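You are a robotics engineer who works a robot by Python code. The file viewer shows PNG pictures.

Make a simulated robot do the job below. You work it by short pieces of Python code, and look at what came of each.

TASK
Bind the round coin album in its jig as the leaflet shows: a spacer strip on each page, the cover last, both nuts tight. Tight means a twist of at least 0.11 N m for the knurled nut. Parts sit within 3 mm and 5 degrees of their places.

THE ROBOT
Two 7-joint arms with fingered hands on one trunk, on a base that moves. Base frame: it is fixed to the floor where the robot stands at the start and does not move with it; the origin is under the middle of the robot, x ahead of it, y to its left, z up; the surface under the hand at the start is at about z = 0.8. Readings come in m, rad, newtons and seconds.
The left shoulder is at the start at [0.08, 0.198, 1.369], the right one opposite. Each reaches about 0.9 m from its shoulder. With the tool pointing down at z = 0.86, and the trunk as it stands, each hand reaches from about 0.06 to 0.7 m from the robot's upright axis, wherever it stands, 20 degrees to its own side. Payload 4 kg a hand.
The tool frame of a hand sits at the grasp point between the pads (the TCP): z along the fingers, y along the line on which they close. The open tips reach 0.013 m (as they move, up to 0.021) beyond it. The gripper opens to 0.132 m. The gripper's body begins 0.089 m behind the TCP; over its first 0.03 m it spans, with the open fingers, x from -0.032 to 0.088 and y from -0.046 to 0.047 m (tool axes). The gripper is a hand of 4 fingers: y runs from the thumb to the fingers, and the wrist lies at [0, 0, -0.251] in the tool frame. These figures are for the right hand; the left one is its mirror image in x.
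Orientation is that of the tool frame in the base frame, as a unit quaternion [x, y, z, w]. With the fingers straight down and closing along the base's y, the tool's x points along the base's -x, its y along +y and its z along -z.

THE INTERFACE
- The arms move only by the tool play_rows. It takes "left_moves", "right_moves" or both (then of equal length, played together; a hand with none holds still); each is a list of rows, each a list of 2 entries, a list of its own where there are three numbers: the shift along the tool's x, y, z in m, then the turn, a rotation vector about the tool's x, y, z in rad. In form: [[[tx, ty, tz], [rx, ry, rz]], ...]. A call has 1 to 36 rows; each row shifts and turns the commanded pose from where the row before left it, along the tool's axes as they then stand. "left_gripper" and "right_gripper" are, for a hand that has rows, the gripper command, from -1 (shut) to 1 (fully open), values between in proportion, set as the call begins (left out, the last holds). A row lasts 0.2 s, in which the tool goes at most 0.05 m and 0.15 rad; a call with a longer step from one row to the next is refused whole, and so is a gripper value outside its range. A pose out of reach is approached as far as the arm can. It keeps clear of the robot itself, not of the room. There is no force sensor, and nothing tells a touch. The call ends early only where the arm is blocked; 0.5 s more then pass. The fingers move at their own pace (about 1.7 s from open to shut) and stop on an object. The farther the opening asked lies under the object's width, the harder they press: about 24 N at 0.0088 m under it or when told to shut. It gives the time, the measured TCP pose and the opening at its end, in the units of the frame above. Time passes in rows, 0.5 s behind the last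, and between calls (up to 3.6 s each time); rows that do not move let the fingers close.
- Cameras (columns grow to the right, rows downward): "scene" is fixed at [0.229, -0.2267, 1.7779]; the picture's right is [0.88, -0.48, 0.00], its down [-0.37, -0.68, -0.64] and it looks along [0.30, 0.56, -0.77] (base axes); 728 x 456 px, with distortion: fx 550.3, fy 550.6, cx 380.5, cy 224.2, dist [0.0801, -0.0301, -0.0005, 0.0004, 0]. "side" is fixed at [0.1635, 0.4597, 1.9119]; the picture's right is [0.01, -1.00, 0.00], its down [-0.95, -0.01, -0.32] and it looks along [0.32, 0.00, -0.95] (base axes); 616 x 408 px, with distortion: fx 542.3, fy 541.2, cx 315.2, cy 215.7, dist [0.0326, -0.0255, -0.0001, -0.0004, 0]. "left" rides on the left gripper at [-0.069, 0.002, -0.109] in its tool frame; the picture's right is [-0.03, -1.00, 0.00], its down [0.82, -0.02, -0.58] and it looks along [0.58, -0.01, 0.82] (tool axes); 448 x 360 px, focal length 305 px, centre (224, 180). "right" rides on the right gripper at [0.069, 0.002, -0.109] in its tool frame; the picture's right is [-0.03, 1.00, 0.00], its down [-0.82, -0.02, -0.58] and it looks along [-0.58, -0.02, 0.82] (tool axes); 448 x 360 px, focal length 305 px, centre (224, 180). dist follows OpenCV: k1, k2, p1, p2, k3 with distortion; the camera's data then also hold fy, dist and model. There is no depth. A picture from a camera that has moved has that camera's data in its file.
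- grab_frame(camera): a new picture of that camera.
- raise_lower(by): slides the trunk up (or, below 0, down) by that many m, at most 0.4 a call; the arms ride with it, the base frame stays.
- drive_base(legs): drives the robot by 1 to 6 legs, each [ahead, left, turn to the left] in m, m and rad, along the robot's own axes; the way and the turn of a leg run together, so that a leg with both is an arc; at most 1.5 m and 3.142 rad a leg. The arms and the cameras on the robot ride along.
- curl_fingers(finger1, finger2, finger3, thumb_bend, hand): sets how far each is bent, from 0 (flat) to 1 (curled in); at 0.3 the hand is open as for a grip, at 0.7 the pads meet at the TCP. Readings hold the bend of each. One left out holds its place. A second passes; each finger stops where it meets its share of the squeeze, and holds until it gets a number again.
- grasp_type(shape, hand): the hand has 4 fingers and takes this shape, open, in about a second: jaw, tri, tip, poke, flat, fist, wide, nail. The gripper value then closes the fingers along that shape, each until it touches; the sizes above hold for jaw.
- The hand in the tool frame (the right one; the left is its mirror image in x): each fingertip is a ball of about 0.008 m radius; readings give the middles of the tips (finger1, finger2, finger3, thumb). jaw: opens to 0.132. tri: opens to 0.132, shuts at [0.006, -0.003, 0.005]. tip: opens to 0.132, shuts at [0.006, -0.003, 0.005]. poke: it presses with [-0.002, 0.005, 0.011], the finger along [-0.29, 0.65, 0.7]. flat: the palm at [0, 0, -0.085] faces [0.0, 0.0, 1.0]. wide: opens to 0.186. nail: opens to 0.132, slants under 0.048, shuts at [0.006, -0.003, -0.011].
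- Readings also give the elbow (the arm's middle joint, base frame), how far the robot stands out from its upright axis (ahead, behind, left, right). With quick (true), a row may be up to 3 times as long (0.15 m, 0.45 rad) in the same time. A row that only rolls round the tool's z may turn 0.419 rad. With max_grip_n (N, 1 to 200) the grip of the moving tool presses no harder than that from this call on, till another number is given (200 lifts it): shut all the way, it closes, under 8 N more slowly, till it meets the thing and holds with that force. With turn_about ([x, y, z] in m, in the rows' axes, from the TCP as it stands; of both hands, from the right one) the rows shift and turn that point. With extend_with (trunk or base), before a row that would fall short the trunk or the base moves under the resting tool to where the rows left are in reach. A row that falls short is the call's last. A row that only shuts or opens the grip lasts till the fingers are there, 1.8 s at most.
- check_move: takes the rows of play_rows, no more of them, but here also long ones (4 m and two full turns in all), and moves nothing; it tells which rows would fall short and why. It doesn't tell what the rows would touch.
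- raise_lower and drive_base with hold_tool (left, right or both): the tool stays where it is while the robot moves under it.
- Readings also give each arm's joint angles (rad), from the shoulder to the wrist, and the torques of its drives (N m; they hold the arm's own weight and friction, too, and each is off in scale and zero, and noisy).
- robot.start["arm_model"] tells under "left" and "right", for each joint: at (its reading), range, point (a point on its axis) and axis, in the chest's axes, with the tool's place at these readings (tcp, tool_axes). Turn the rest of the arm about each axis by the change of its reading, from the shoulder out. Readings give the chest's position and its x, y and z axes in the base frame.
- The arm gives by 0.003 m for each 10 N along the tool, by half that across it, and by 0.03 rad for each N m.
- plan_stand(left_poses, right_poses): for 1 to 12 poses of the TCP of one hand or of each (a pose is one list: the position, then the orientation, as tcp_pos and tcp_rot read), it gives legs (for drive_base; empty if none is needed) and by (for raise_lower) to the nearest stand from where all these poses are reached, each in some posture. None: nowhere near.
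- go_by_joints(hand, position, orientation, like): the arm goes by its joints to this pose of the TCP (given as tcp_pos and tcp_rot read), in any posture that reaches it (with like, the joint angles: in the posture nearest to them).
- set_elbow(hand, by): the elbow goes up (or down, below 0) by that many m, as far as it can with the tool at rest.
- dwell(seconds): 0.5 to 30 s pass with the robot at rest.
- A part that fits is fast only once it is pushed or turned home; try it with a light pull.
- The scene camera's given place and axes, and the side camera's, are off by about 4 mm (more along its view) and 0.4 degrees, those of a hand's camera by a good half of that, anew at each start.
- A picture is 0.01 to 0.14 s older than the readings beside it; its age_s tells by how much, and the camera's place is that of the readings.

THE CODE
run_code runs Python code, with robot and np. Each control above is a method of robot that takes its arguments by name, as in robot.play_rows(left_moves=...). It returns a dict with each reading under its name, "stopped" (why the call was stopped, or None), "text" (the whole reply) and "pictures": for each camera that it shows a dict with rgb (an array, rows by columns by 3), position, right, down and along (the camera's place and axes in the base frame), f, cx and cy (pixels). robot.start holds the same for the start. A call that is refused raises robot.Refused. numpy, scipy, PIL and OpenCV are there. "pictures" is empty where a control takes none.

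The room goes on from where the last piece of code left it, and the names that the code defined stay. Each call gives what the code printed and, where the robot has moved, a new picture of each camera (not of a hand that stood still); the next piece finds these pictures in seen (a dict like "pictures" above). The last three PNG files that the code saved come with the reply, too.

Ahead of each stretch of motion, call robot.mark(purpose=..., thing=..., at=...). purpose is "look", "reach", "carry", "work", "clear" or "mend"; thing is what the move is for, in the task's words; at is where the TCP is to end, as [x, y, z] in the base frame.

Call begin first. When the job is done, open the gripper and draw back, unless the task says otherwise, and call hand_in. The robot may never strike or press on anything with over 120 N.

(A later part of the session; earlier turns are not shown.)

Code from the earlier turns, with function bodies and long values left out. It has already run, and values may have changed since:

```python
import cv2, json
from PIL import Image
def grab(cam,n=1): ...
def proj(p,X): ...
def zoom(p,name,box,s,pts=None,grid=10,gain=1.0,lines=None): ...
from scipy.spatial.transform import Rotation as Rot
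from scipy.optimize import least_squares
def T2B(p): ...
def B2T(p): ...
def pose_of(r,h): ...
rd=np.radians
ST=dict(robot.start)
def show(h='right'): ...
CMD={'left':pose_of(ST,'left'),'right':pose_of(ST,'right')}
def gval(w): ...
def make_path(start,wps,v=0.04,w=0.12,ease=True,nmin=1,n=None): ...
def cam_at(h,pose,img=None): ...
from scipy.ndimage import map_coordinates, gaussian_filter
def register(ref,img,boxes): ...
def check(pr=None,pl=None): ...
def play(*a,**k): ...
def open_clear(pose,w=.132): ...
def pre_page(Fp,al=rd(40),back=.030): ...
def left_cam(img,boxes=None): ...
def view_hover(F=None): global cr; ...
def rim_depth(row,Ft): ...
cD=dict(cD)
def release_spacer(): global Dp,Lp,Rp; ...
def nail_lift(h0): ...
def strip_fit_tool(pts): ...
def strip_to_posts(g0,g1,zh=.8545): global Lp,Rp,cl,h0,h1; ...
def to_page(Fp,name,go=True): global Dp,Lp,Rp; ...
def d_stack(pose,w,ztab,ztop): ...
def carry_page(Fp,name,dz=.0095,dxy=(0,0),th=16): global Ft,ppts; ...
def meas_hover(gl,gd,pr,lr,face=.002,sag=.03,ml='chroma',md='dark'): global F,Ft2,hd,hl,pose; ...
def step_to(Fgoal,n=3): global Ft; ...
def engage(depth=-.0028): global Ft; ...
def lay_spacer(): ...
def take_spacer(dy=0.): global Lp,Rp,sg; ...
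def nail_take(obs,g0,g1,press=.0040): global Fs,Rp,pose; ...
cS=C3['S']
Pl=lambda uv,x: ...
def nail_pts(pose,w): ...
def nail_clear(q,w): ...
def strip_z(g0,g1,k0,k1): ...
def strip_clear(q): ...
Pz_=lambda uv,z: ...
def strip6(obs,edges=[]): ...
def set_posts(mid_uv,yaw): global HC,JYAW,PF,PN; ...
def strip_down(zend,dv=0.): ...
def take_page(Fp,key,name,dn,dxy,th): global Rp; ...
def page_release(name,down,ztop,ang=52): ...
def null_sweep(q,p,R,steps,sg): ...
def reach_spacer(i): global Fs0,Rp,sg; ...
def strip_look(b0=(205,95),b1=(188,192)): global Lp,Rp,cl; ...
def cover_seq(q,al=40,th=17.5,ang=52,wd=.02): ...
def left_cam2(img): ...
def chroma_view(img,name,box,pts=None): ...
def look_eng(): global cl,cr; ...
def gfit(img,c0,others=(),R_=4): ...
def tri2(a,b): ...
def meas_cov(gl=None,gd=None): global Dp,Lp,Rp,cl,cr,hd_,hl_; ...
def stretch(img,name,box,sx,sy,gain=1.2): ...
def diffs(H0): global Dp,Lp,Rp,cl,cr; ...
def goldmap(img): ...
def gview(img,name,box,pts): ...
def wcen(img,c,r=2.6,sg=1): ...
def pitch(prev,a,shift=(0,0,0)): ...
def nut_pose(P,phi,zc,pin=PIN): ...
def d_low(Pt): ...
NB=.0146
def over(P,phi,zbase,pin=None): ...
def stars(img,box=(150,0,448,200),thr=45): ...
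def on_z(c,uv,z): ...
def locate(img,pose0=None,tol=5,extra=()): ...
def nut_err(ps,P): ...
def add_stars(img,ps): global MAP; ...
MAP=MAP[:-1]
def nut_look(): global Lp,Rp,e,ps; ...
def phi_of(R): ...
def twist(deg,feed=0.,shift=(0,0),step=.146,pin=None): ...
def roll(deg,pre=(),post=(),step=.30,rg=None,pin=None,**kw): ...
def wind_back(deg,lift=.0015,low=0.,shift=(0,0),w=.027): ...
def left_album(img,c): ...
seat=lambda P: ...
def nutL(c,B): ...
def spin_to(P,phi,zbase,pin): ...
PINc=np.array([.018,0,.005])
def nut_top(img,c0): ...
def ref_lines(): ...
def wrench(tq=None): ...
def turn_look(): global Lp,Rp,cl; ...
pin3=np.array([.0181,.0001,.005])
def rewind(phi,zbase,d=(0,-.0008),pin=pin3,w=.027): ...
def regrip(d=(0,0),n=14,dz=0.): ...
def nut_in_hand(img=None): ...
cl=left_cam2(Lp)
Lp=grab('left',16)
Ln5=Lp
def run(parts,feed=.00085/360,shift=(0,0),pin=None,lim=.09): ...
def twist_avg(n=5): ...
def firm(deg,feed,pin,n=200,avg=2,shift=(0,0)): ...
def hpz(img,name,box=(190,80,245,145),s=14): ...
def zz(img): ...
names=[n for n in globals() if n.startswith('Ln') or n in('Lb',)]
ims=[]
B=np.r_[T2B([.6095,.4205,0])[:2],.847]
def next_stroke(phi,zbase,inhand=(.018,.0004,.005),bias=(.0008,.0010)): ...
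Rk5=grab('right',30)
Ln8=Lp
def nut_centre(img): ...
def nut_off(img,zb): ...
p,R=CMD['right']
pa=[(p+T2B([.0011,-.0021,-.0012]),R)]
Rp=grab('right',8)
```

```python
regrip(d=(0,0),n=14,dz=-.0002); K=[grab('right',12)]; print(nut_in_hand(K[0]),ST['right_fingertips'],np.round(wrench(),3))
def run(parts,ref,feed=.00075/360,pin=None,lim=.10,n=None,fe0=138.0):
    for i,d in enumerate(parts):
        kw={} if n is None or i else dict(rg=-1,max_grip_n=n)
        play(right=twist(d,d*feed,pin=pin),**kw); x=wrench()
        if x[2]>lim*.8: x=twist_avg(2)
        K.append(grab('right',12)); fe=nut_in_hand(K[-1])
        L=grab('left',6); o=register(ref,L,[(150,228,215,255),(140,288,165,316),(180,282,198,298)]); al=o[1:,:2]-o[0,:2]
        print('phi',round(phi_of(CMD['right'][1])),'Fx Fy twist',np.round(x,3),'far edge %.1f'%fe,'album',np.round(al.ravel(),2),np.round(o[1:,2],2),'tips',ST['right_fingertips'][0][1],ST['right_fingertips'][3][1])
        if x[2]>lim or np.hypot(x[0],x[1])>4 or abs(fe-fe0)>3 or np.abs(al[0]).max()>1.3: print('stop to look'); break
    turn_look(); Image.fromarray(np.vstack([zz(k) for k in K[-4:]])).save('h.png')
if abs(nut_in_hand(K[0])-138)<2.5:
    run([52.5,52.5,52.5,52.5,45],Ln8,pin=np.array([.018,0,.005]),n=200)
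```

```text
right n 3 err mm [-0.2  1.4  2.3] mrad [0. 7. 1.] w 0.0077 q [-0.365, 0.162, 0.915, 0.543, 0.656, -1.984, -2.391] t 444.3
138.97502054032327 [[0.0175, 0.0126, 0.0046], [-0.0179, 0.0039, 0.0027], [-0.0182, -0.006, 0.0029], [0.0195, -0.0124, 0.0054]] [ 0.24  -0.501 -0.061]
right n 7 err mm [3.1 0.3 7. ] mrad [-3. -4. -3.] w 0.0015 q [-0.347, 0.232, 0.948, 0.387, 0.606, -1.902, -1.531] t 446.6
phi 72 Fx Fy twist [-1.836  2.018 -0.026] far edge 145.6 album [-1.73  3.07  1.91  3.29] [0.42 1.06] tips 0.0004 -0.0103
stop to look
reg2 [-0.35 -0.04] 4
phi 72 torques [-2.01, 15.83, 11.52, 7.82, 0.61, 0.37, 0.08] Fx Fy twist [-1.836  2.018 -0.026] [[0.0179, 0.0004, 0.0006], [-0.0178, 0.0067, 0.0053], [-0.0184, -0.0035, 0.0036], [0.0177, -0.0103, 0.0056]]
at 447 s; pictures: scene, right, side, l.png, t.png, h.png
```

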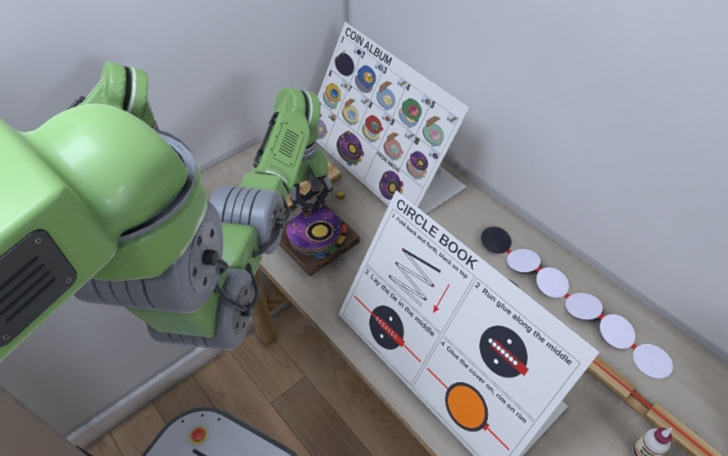

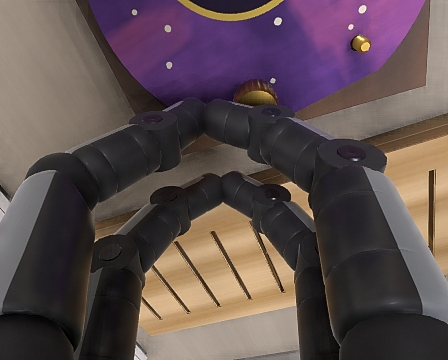

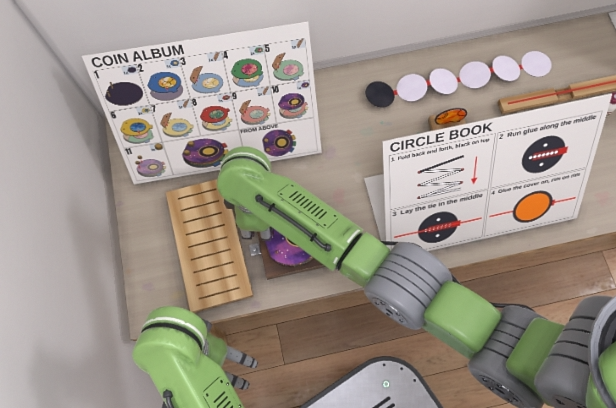

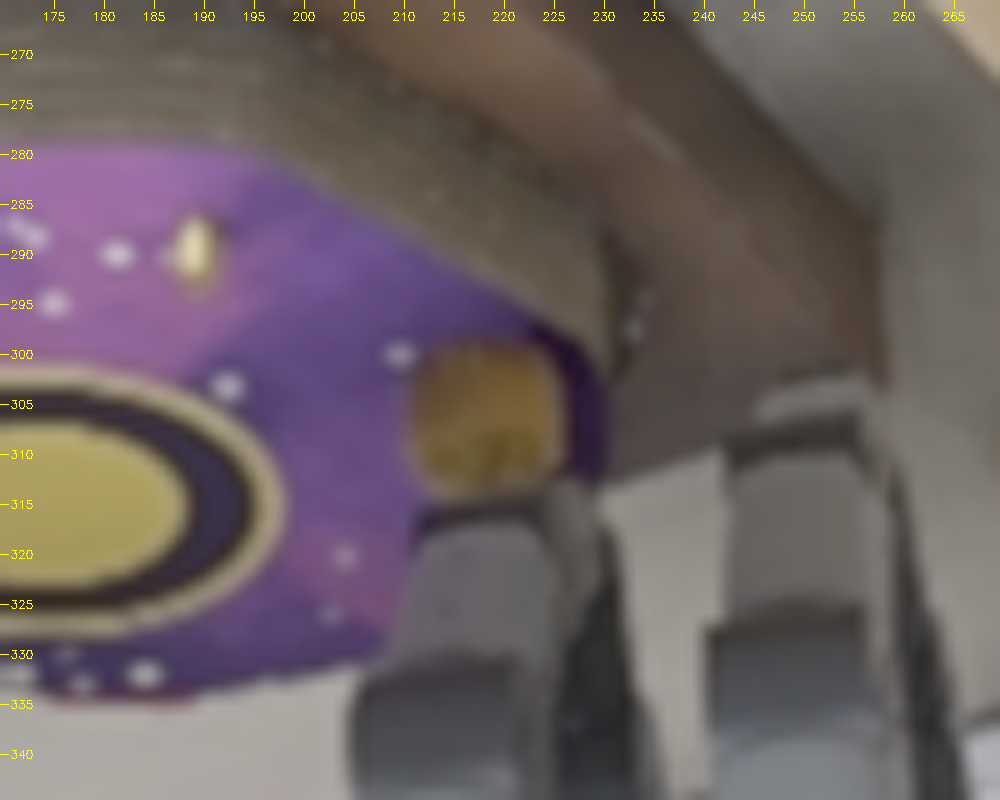

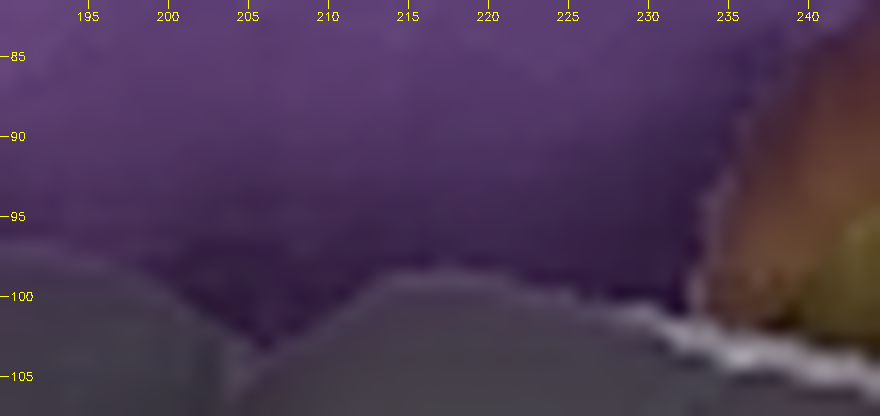

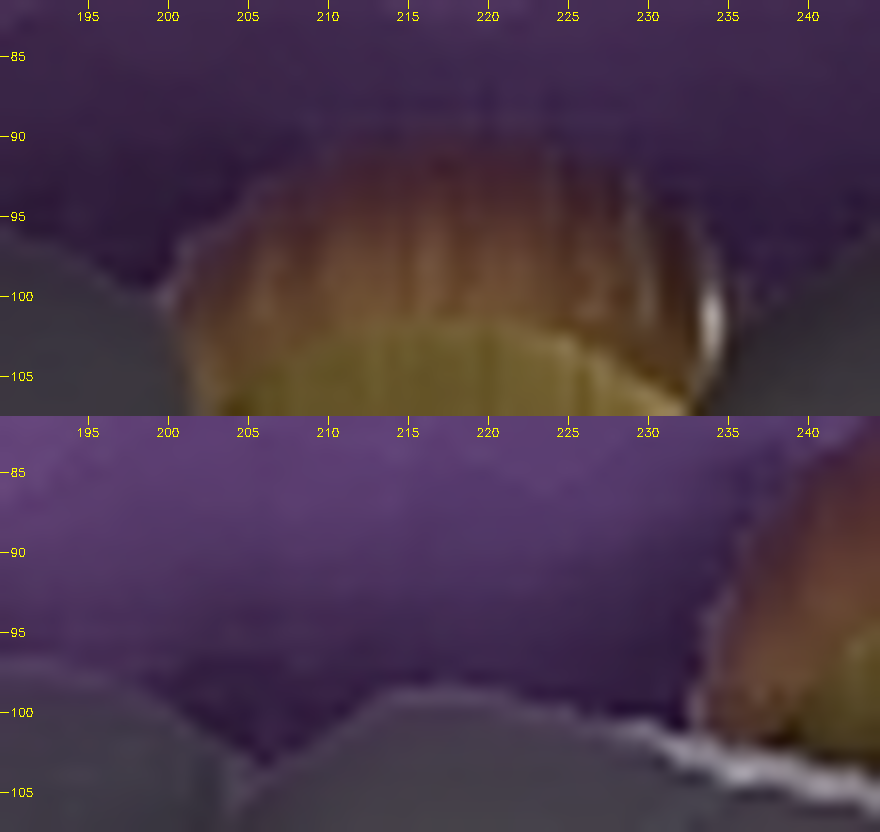

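```python
Lm0=Lp; Rm0=Rp
p,R=CMD['right']; pa=[(p+[0,0,z],R) for z in (.008,.018,.028)]
robot.mark(purpose='mend',thing='coin album in its jig',at=pa[-1][0].tolist())
play(right=pa); show()
Rp=grab('right',10); Lp=grab('left',16); Dp=grab('side',12); Sp=grab('scene',8); cl=left_cam2(Lp)
zoom(Rp,'r.png',(0,0,448,360),2,grid=50,gain=1.3)
zoom(Lp,'l.png',(100,220,280,350),6,grid=10,gain=1.8)
zoom(Sp,'s.png',(270,185,370,285),9,grid=10,gain=1.4)
```

```text
right n 3 err mm [-0.4  0.8  3.6] mrad [-1. -3.  0.] w 0.0001 q [-0.351, 0.201, 1.035, 0.387, 0.649, -1.981, -1.492] t 447.6
right t 447.6 tcp [0.6154 0.4382 0.8897] z [ 0.003 -0.001 -1.   ] x [-0.3   -0.954 -0.   ] w 0.0001 q [-0.351, 0.201, 1.035, 0.387, 0.649, -1.981, -1.492]
reg2 [-0.02 -0.04] 4
at 448 s; pictures: scene, right, side, r.png, l.png, s.png
```

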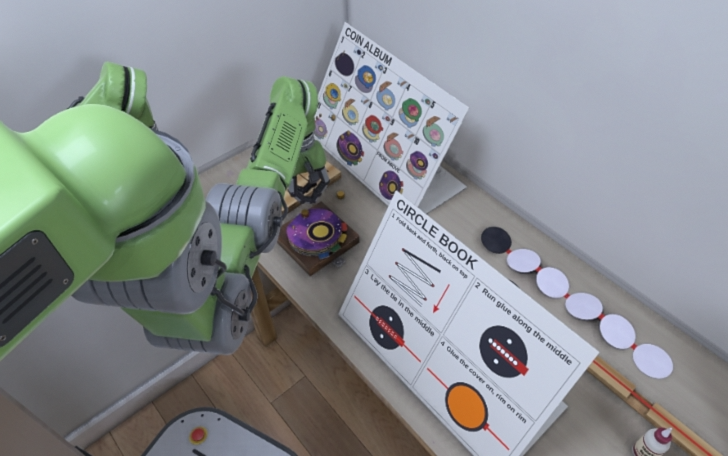

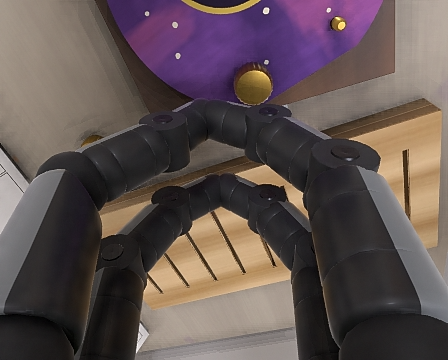

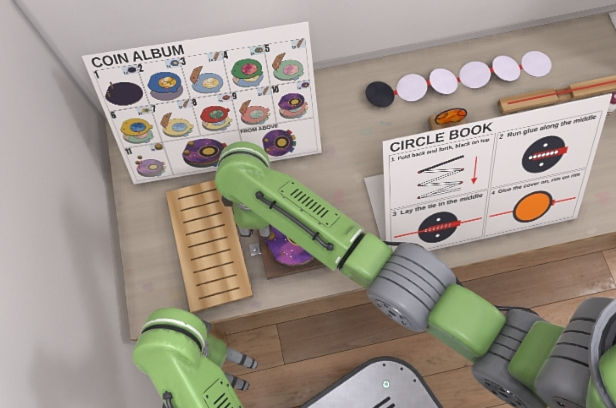

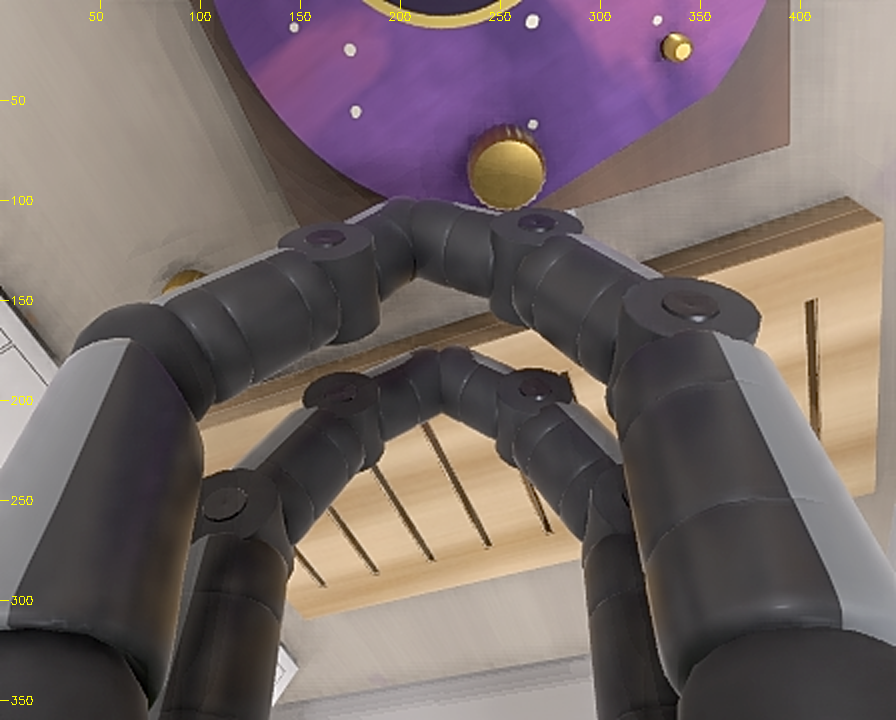

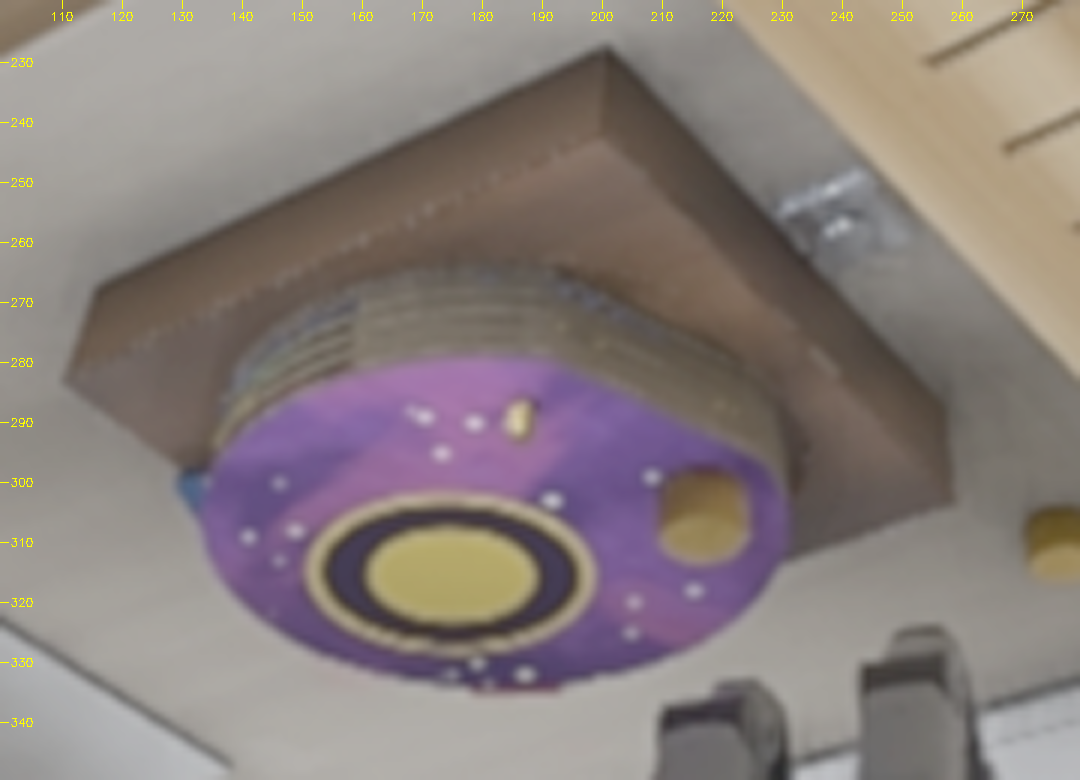

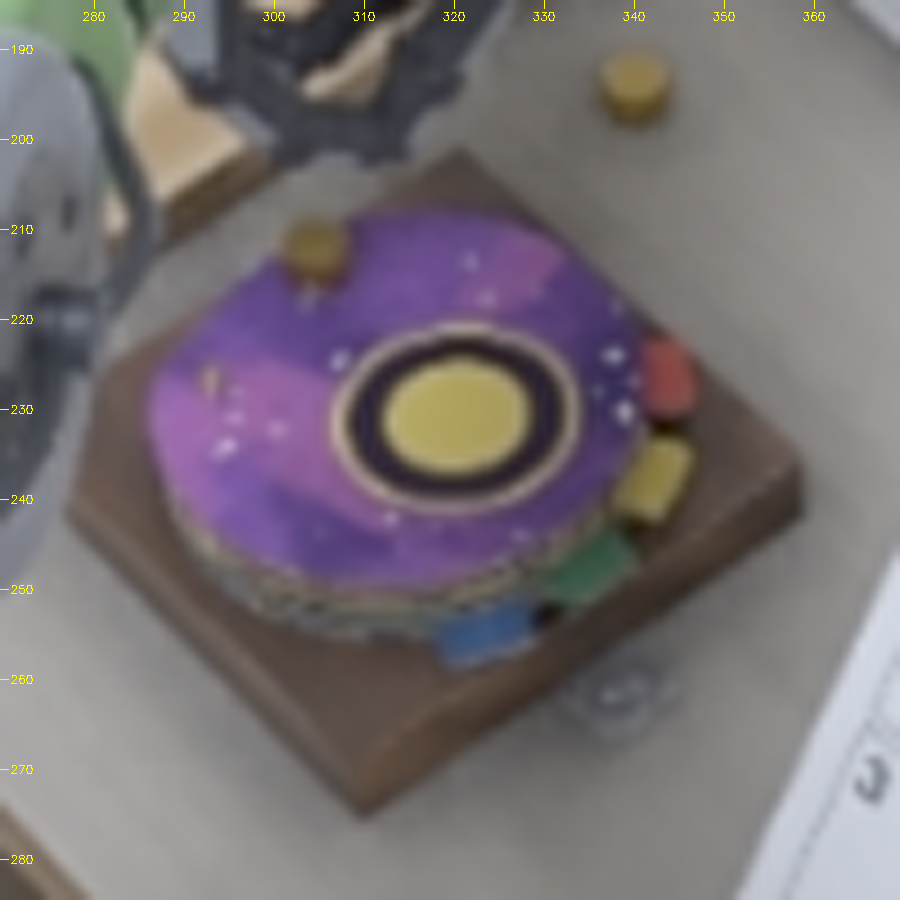

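```python
print(np.round([B2T(m) for m in MAP],4))
print(np.round(stars(Rp),1))
zoom(Dp,'s.png',(240,190,350,290),9,grid=10,gain=1.3)
```

```text
[[0.6235 0.3771 0.847 ]
 [0.5609 0.3317 0.847 ]
 [0.618  0.4183 0.847 ]
 [0.5888 0.3985 0.847 ]
 [0.6012 0.4166 0.847 ]
 [0.5534 0.3505 0.847 ]
 [0.5509 0.3615 0.847 ]
 [0.544  0.3542 0.847 ]
 [0.5406 0.3746 0.847 ]
 [0.6318 0.3875 0.847 ]
 [0.5676 0.4157 0.847 ]
 [0.5621 0.4125 0.847 ]
 [0.553  0.4092 0.847 ]
 [0.5498 0.4101 0.847 ]
 [0.6074 0.3377 0.847 ]
 [0.619  0.3388 0.847 ]
 [0.5622 0.4202 0.847 ]]
[[265.7  10.3]
 [328.3   9.7]
 [146.6  13.2]
 [174.6  24.4]
 [177.5  55.4]
 [266.   61.7]]
at 448 s; pictures: s.png
```

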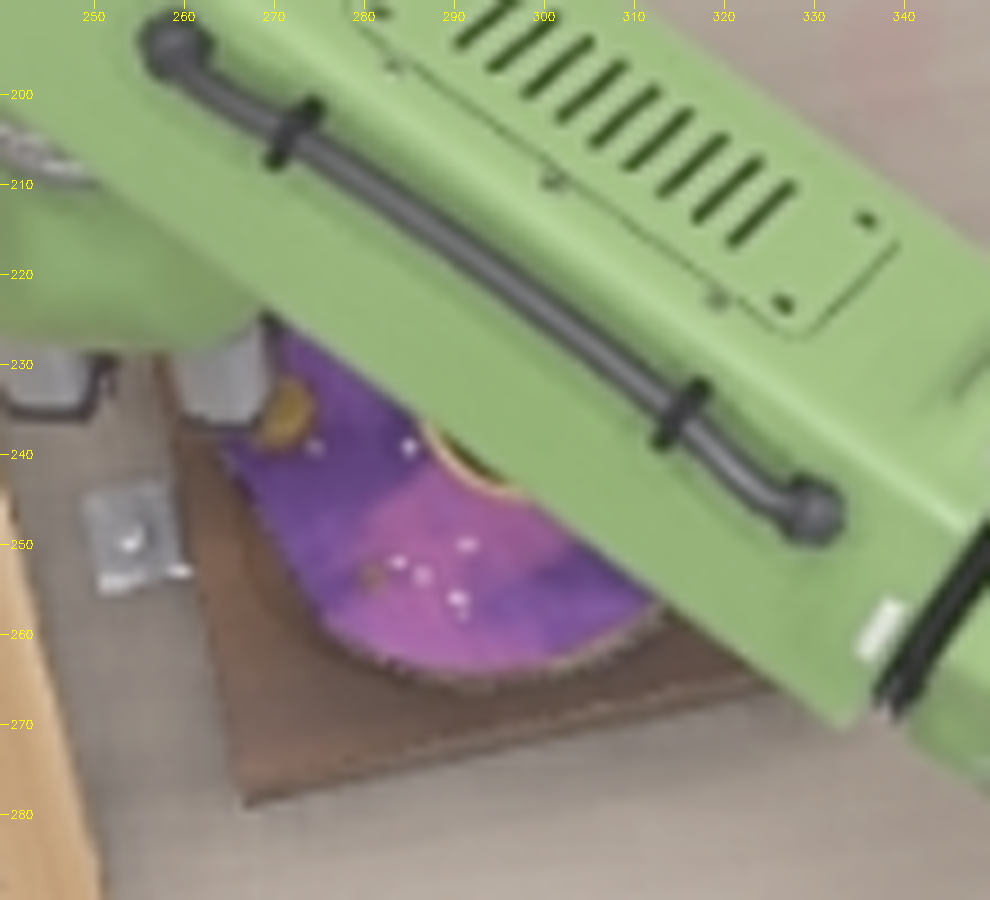

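```python
def blob(img,q,r=2):
    A=img['avg'][...,1]; x,y=int(round(q[0])),int(round(q[1]))
    if not(6<x<A.shape[1]-7 and 6<y<A.shape[0]-7): return None
    G=gaussian_filter(A[y-6:y+7,x-6:x+7],.6); bg=np.median(G); sub=G[6-r:7+r,6-r:7+r]; j,i=np.unravel_index(sub.argmax(),sub.shape); j+=6-r; i+=6-r
    if G[j,i]-bg<14: return None
    b=np.clip(G[j-2:j+3,i-2:i+3]-bg-.45*(G[j,i]-bg),0,None); yy,xx=np.mgrid[j-2:j+3,i-2:i+3]
    return np.array([(b*xx).sum()/b.sum()+x-6,(b*yy).sum()/b.sum()+y-6])
CA=T2B([.586,.381,.847])
def cov(d,X=None):
    X=MAP if X is None else np.atleast_2d(X); return CA+T2B(d[:3])+(X-CA)@Rot.from_rotvec(T2B(d[3:])).as_matrix().T
def fit_cover(views,d0,planar=False,it=2,quiet=False):
    d=np.array(d0,float)
    for k in range(it):
        obs=[]
        for c,img,r,sg in views:
            for i,q in enumerate(proj(c,cov(d))):
                if r>3:
                    S=stars(img); 
                    if len(S):
                        dd=np.linalg.norm(S-q,axis=1)
                        if dd.min()<r: obs.append((c,i,S[dd.argmin()],sg))
                else:
                    b=blob(img,q,r)
                    if b is not None: obs.append((c,i,b,sg))
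        f=lambda x:np.r_[np.concatenate([(proj(c,cov(x)[i:i+1])[0]-b)/sg for c,i,b,sg in obs]),x[2:5]/(np.array([1e-5]*3) if planar else np.array([.003,.03,.03]))]
        s=least_squares(f,d,loss='soft_l1',x_scale=[.001]*3+[.02]*3); d=s.x
    if not quiet: print(len(obs),'obs; shift mm',np.round(d[:3]*1e3,1),'tilt u,v / yaw deg',np.round(np.degrees(d[3:]),1),'rms',round(np.sqrt(np.median(s.fun**2)),2))
    return d,obs
for nm in('Ln2','Ln5','Ln6','Ln8'):
    I=globals()[nm]; print(nm,end=' '); fit_cover([(left_cam2(I),I,2,.4)],[0,0,0,0,0,-.02],planar=True)
cl=left_cam2(Lp); cr=cam_at('right',pose_of(ST,'right'))
print(np.round([B2T(on_z(cl,q,.847)) for q in[(191.7,303),(208.5,299),(178.7,290),(173.4,295),(187.2,332),(141,309)]],4))
print(np.round([B2T(on_z(cr,q,.847)) for q in stars(Rp)],4))
d1,obs=fit_cover([(cl,Lp,3,.4)],[-.0,0,0,0,0,rd(19)],planar=True,it=4)
d2,obs=fit_cover([(cl,Lp,2,.4),(cD,Dp,2,.4)],d1,it=2)
d3,obs=fit_cover([(cl,Lp,2,.4),(cD,Dp,2,.4),(cr,Rp,8,2.)],d2,it=2)
zoom(Lp,'l.png',(120,250,250,345),8,grid=10,gain=1.8,pts=proj(cl,cov(d3)))
```

```text
Ln2 reg2 [ 0.02 -0.09] 4
13 obs; shift mm [ 1.6 -0.9  0. ] tilt u,v / yaw deg [ 0.   0.  -0.3] rms 1.24
Ln5 reg2 [-0.13 -0.12] 4
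15 obs; shift mm [ 1.3 -0.2  0. ] tilt u,v / yaw deg [-0.   0.   2.9] rms 1.44
Ln6 reg2 [-0.15  0.07] 2
12 obs; shift mm [ 1.  -3.1  0. ] tilt u,v / yaw deg [-0. -0. -3.] rms 2.59
Ln8 reg2 [-0.14  0.09] 2
13 obs; shift mm [ 1.4 -1.7  0. ] tilt u,v / yaw deg [-0.  -0.  -2.3] rms 2.03
reg2 [-0.02 -0.04] 4
[[0.5813 0.3951 0.847 ]
 [0.5858 0.4171 0.847 ]
 [0.5519 0.3978 0.847 ]
 [0.5562 0.3865 0.847 ]
 [0.6319 0.3502 0.847 ]
 [0.557  0.3343 0.847 ]]
[[0.5787 0.3955 0.847 ]
 [0.5526 0.4041 0.847 ]
 [0.6289 0.3797 0.847 ]
 [0.619  0.3878 0.847 ]
 [0.6231 0.4004 0.847 ]
 [0.5839 0.4167 0.847 ]]
17 obs; shift mm [ 0.4 -4.2 -0. ] tilt u,v / yaw deg [-0.   0.  21.9] rms 2.58
29 obs; shift mm [-2.2 -2.6  1.6] tilt u,v / yaw deg [-0.9  1.6 20.8] rms 1.82
34 obs; shift mm [-2.7 -2.4  1.8] tilt u,v / yaw deg [-0.9  1.7 20.9] rms 0.99
at 448 s; pictures: l.png
```

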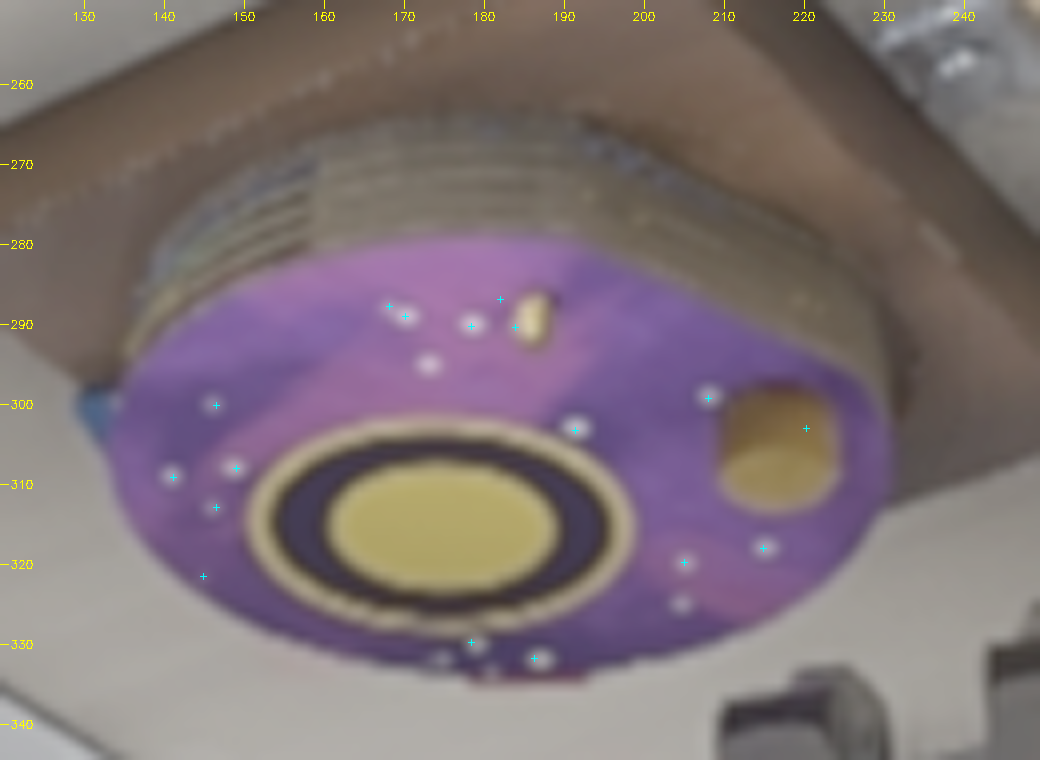

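```python
import types
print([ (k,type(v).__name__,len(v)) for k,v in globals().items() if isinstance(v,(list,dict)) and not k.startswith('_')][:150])
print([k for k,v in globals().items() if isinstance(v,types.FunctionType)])
print(robot.start['text'][:2500])
```

```text
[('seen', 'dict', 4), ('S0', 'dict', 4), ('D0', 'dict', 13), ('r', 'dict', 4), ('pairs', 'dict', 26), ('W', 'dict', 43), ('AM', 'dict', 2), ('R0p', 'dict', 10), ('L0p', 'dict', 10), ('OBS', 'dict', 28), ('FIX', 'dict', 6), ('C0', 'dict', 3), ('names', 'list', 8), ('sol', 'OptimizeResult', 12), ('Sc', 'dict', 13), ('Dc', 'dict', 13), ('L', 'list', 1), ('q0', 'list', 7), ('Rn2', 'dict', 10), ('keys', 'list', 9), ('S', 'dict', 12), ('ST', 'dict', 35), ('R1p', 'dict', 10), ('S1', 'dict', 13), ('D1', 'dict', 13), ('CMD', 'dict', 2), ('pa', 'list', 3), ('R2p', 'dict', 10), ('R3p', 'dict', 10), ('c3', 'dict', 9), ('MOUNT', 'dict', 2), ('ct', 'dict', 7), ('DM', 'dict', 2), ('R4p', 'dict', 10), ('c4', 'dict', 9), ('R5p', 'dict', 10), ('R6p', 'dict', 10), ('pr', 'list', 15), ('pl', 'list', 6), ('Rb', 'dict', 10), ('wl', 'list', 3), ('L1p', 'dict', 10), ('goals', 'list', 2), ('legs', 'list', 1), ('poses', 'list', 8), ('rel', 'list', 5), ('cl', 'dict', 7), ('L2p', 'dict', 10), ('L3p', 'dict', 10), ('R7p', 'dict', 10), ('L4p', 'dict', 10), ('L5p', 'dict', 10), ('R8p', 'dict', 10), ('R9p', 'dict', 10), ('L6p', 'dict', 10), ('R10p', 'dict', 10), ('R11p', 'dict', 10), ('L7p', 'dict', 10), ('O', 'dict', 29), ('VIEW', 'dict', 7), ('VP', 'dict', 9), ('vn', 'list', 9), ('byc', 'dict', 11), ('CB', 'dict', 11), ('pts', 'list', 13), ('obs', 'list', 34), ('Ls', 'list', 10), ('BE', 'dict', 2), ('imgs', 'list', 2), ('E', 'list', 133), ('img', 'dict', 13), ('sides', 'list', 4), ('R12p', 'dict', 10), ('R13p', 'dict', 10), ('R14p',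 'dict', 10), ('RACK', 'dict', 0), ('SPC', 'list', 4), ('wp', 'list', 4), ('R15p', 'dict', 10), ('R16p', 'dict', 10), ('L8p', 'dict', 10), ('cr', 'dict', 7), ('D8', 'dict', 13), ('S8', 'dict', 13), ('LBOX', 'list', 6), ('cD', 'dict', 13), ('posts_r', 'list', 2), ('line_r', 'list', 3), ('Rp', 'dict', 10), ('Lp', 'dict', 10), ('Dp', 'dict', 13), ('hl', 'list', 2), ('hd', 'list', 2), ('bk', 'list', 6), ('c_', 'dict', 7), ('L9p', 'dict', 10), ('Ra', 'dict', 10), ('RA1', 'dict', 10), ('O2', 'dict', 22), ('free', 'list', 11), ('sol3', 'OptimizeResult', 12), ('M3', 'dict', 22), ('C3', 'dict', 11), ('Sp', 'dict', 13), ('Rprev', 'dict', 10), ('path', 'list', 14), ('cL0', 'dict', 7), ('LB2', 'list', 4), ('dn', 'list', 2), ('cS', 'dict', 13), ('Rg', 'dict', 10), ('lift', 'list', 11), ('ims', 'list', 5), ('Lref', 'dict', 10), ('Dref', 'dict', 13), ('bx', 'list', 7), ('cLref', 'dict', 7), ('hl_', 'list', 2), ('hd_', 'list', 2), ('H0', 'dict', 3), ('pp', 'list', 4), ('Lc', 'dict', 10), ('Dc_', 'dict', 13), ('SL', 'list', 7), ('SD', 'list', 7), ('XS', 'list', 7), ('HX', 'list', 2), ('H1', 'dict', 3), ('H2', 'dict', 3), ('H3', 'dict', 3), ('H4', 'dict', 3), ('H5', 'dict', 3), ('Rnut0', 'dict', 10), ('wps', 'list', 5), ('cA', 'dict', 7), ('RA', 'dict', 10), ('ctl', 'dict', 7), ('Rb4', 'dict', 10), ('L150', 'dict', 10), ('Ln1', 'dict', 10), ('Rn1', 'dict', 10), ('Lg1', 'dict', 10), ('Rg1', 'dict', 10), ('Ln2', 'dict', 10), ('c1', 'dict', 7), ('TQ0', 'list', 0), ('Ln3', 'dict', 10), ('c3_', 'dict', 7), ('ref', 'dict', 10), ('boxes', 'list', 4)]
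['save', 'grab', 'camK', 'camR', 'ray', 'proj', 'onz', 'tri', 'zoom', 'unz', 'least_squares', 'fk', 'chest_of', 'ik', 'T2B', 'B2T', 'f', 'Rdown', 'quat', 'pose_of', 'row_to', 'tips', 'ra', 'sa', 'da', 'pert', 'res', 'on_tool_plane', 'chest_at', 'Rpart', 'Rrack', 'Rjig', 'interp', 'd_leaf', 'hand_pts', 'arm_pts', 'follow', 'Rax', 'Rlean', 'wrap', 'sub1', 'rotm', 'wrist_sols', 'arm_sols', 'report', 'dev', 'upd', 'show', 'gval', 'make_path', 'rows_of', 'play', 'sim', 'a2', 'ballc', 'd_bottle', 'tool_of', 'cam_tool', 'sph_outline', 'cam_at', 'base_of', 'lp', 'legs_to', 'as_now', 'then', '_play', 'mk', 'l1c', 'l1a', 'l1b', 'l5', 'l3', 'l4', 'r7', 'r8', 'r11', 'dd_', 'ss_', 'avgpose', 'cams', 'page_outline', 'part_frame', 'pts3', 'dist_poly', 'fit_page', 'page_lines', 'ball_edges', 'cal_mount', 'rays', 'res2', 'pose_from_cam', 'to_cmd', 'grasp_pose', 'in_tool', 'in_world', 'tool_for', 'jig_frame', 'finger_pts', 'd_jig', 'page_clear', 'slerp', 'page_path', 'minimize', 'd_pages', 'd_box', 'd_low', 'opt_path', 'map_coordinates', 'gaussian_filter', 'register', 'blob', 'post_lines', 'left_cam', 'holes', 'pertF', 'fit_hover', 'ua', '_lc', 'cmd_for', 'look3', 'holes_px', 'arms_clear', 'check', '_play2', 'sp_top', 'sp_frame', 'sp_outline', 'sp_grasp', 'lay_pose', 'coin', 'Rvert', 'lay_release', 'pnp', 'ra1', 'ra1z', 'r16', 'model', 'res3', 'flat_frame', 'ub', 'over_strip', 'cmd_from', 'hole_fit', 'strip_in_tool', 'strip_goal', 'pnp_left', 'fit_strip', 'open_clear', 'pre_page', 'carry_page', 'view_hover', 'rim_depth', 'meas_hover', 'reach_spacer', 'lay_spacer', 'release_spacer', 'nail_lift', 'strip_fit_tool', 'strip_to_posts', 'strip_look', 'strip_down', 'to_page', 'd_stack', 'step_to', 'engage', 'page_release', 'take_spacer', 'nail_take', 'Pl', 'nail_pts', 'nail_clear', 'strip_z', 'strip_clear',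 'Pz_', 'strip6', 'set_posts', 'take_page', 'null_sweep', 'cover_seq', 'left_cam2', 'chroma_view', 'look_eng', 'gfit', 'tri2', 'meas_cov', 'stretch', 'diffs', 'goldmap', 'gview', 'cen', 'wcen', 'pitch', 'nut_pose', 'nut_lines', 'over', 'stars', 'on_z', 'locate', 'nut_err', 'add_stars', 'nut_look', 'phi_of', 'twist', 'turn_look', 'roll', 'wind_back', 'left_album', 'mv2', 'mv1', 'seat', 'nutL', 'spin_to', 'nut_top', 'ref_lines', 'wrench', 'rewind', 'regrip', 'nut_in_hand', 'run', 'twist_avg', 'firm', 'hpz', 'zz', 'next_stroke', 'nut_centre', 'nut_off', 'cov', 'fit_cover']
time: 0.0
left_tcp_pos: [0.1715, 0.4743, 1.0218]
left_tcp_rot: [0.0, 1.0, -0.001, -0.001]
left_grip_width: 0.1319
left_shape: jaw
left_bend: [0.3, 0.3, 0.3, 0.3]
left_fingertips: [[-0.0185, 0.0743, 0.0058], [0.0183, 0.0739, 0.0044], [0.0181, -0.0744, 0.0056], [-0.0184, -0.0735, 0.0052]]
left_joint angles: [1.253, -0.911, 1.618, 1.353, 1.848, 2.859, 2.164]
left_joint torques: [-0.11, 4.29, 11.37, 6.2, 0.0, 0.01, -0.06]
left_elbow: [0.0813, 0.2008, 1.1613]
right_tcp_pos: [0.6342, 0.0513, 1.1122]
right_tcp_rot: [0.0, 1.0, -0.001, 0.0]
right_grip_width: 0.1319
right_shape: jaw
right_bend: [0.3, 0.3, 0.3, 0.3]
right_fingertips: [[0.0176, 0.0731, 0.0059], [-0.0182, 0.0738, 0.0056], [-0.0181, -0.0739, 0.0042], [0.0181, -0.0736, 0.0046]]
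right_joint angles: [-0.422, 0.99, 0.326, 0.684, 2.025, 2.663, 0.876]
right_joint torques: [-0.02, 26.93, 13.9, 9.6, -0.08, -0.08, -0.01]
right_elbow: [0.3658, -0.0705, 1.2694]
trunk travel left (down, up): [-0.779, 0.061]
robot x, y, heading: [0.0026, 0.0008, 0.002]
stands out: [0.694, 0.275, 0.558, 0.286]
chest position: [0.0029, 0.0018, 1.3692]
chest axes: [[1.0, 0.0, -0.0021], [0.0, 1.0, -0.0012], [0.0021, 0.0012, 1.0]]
at 448 s; pictures: none, as the robot has not moved
```

```python
MAP0=MAP.copy(); MAP=np.array([m for i,m in enumerate(MAP0) if i not in(1,2,16)])
c5=left_cam2(Ln5)
for nm in('Ln2','Ln5','Ln6','Ln8'):
    I=globals()[nm]; print(nm,end=' '); d,obs=fit_cover([(left_cam2(I),I,2,.4)],[0,0,0,0,0,.02 if nm=='Ln5' else 0],planar=True,it=3)
    if nm=='Ln5': d5=d; print([(i,np.round(proj(c,cov(d)[i:i+1])[0]-b,1).tolist()) for c,i,b,sg in obs])
Sp=grab('scene',16)
d3,obs=fit_cover([(cl,Lp,2,.3),(cD,Dp,2,.4),(cr,Rp,8,2.)],d3,it=2)
print([(i,np.round(proj(c,cov(d3)[i:i+1])[0]-b,1).tolist()) for c,i,b,sg in obs])
d4,obs=fit_cover([(cl,Lp,2,.3),(cD,Dp,2,.4),(cS,Sp,2,.4),(cr,Rp,8,2.)],d3,it=2)
print([(i,np.round(proj(c,cov(d4)[i:i+1])[0]-b,1).tolist()) for c,i,b,sg in obs])
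print('nut by right cam',np.round(B2T(on_z(cr,(253.2,86.0),.8605)),4),'near post',np.round(B2T(on_z(cr,(341.2,23.5),.8555)),4))
print('by fit',np.round(B2T(cov(d4,T2B([.6105,.4195,.847]))),4),'seated',np.round(B2T(cov(d5,T2B([.6105,.4195,.847]))),4))
zoom(Rp,'r.png',(220,0,360,115),8,grid=10,gain=1.3)
```

```text
reg2 [-0.13 -0.12] 4
Ln2 reg2 [ 0.02 -0.09] 4
10 obs; shift mm [ 2.7  0.2 -0. ] tilt u,v / yaw deg [-0.   0.   1.5] rms 1.47
Ln5 reg2 [-0.13 -0.12] 4
13 obs; shift mm [ 1.3  0.2 -0. ] tilt u,v / yaw deg [-0.   0.   3.4] rms 0.94
[(1, [0.8, -0.2]), (2, [-0.0, -0.0]), (3, [-2.9, -2.6]), (4, [-2.4, -2.6]), (5, [0.8, 0.3]), (6, [0.7, 0.0]), (7, [0.5, 0.3]), (8, [-3.6, 0.4]), (9, [0.1, 0.1]), (10, [0.4, 0.5]), (11, [-0.8, -1.2]), (12, [-0.6, 2.0]), (13, [0.3, -0.1])]
Ln6 reg2 [-0.15  0.07] 2
9 obs; shift mm [ 0.3  1.  -0. ] tilt u,v / yaw deg [0.  0.  1.7] rms 0.7
Ln8 reg2 [-0.14  0.09] 2
11 obs; shift mm [ 0.6  2.1 -0. ] tilt u,v / yaw deg [0.  0.  2.2] rms 0.64
29 obs; shift mm [-2.7 -2.3  1.7] tilt u,v / yaw deg [-0.9  1.5 21. ] rms 1.01
[(0, [-0.1, -0.2]), (1, [0.1, -0.1]), (2, [-0.0, 0.2]), (3, [0.5, -0.1]), (4, [0.3, 0.1]), (5, [0.3, 0.0]), (6, [0.4, 0.1]), (7, [-0.1, -0.1]), (8, [-1.7, 0.8]), (9, [-0.1, 0.0]), (10, [0.1, 0.1]), (11, [-1.9, -1.3]), (12, [-0.0, 0.9]), (13, [-0.7, -0.2]), (1, [-3.0, 3.0]), (2, [2.8, 3.0]), (3, [2.5, -2.6]), (6, [-2.4, 2.6]), (8, [-1.3, -0.6]), (9, [1.4, 0.6]), (10, [-0.2, -0.0]), (11, [0.3, 1.5]), (12, [2.4, 1.2]), (13, [0.7, -1.6]), (0, [-0.8, 2.3]), (1, [-1.5, 2.5]), (2, [-1.1, 2.2]), (7, [-0.5, 2.0]), (8, [-1.2, 2.2])]
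39 obs; shift mm [-3.  -2.1  1.9] tilt u,v / yaw deg [-1.1  1.7 20.8] rms 1.22
[(0, [-0.2, -0.2]), (1, [0.1, -0.2]), (2, [0.0, 0.1]), (3, [0.4, -0.0]), (4, [0.2, 0.1]), (5, [0.2, 0.1]), (6, [0.3, 0.1]), (7, [-0.2, -0.2]), (8, [-1.6, 0.7]), (9, [-0.1, -0.0]), (10, [0.1, 0.0]), (11, [-1.9, -1.3]), (12, [-0.2, 0.9]), (13, [-0.8, -0.2]), (1, [-3.1, 3.1]), (2, [2.7, 3.1]), (3, [2.4, -2.4]), (6, [-2.5, 1.8]), (8, [-1.5, -0.5]), (9, [1.3, 0.8]), (10, [-0.3, 0.1]), (11, [0.2, 1.6]), (12, [2.4, 1.3]), (13, [0.7, -1.5]), (0, [0.8, -1.4]), (1, [-1.2, -1.7]), (3, [1.1, 2.2]), (4, [0.7, 2.4]), (7, [-0.3, -0.4]), (9, [0.3, -1.2]), (10, [0.1, -0.3]), (11, [-1.1, 0.6]), (12, [2.6, -1.8]), (13, [0.1, 0.5]), (0, [-0.2, 2.3]), (1, [-0.8, 2.9]), (2, [-0.6, 2.5]), (7, [0.0, 2.0]), (8, [-0.4, 2.9])]
nut by right cam [0.5927 0.4215 0.8605] near post [0.5502 0.4094 0.8555]
by fit [[0.5922 0.4236 0.8476]] seated [[0.6095 0.4211 0.847 ]]
at 448 s; pictures: r.png
```

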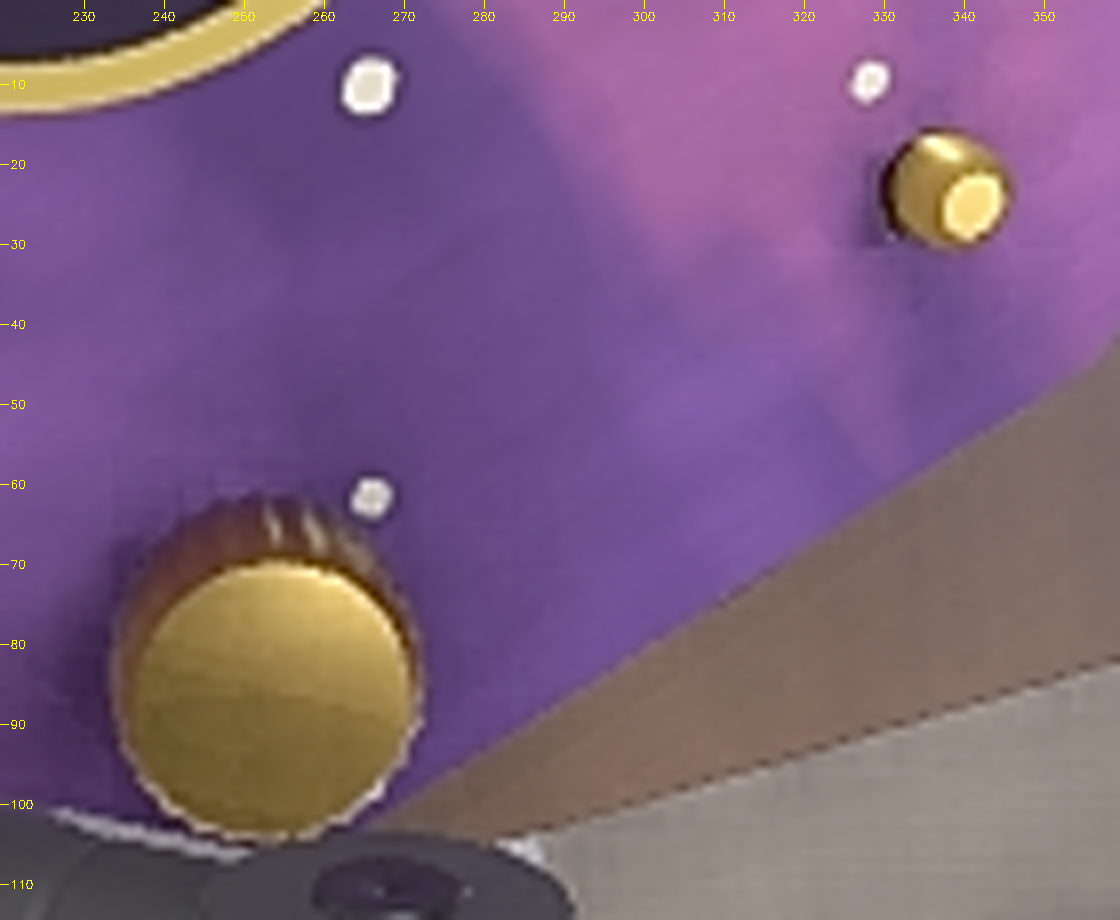

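```python
Pn=T2B([.5927-.0002,.4215-.0009,0]); g=over(Pn,74,.8455,PINc); mid=over(Pn,74,.8455+.016,PINc)
pa=make_path(CMD['right'],[mid,g],v=.009)
if check(pa):
    robot.mark(purpose='mend',thing='coin album in its jig',at=pa[-1][0].tolist())
    play(right=pa,rg=gval(.028),max_grip_n=30); turn_look(); show(); o=nut_off(Rp,.8478)
```

```text
every row is in reach
right n 6 err mm [-0.1  2.6  5.8] mrad [-4. -0. -3.] w 0.0288 q [-0.377, 0.148, 1.023, 0.393, 0.609, -1.904, -1.529] t 449.1
reg2 [-0.15  0.01] 3
phi 74 torques [0.04, 17.75, 14.84, 9.74, -0.14, -0.06, 0.02] Fx Fy twist [-0.128 -0.359 -0.044] [[0.0188, 0.0225, 0.0057], [-0.0182, 0.0222, 0.0052], [-0.0177, -0.0222, 0.0049], [0.0186, -0.0221, 0.005]]
right t 449.1 tcp [0.5974 0.4405 0.8659] z [ 0.    -0.004 -1.   ] x [-0.279 -0.96   0.004] w 0.0288 q [-0.377, 0.148, 1.023, 0.393, 0.609, -1.904, -1.529]
px [215.  137.9] low by 3.5 mm off x,y mm [-1.4 -0.5]
at 449 s; pictures: scene, right, side, r.png, l.png
```

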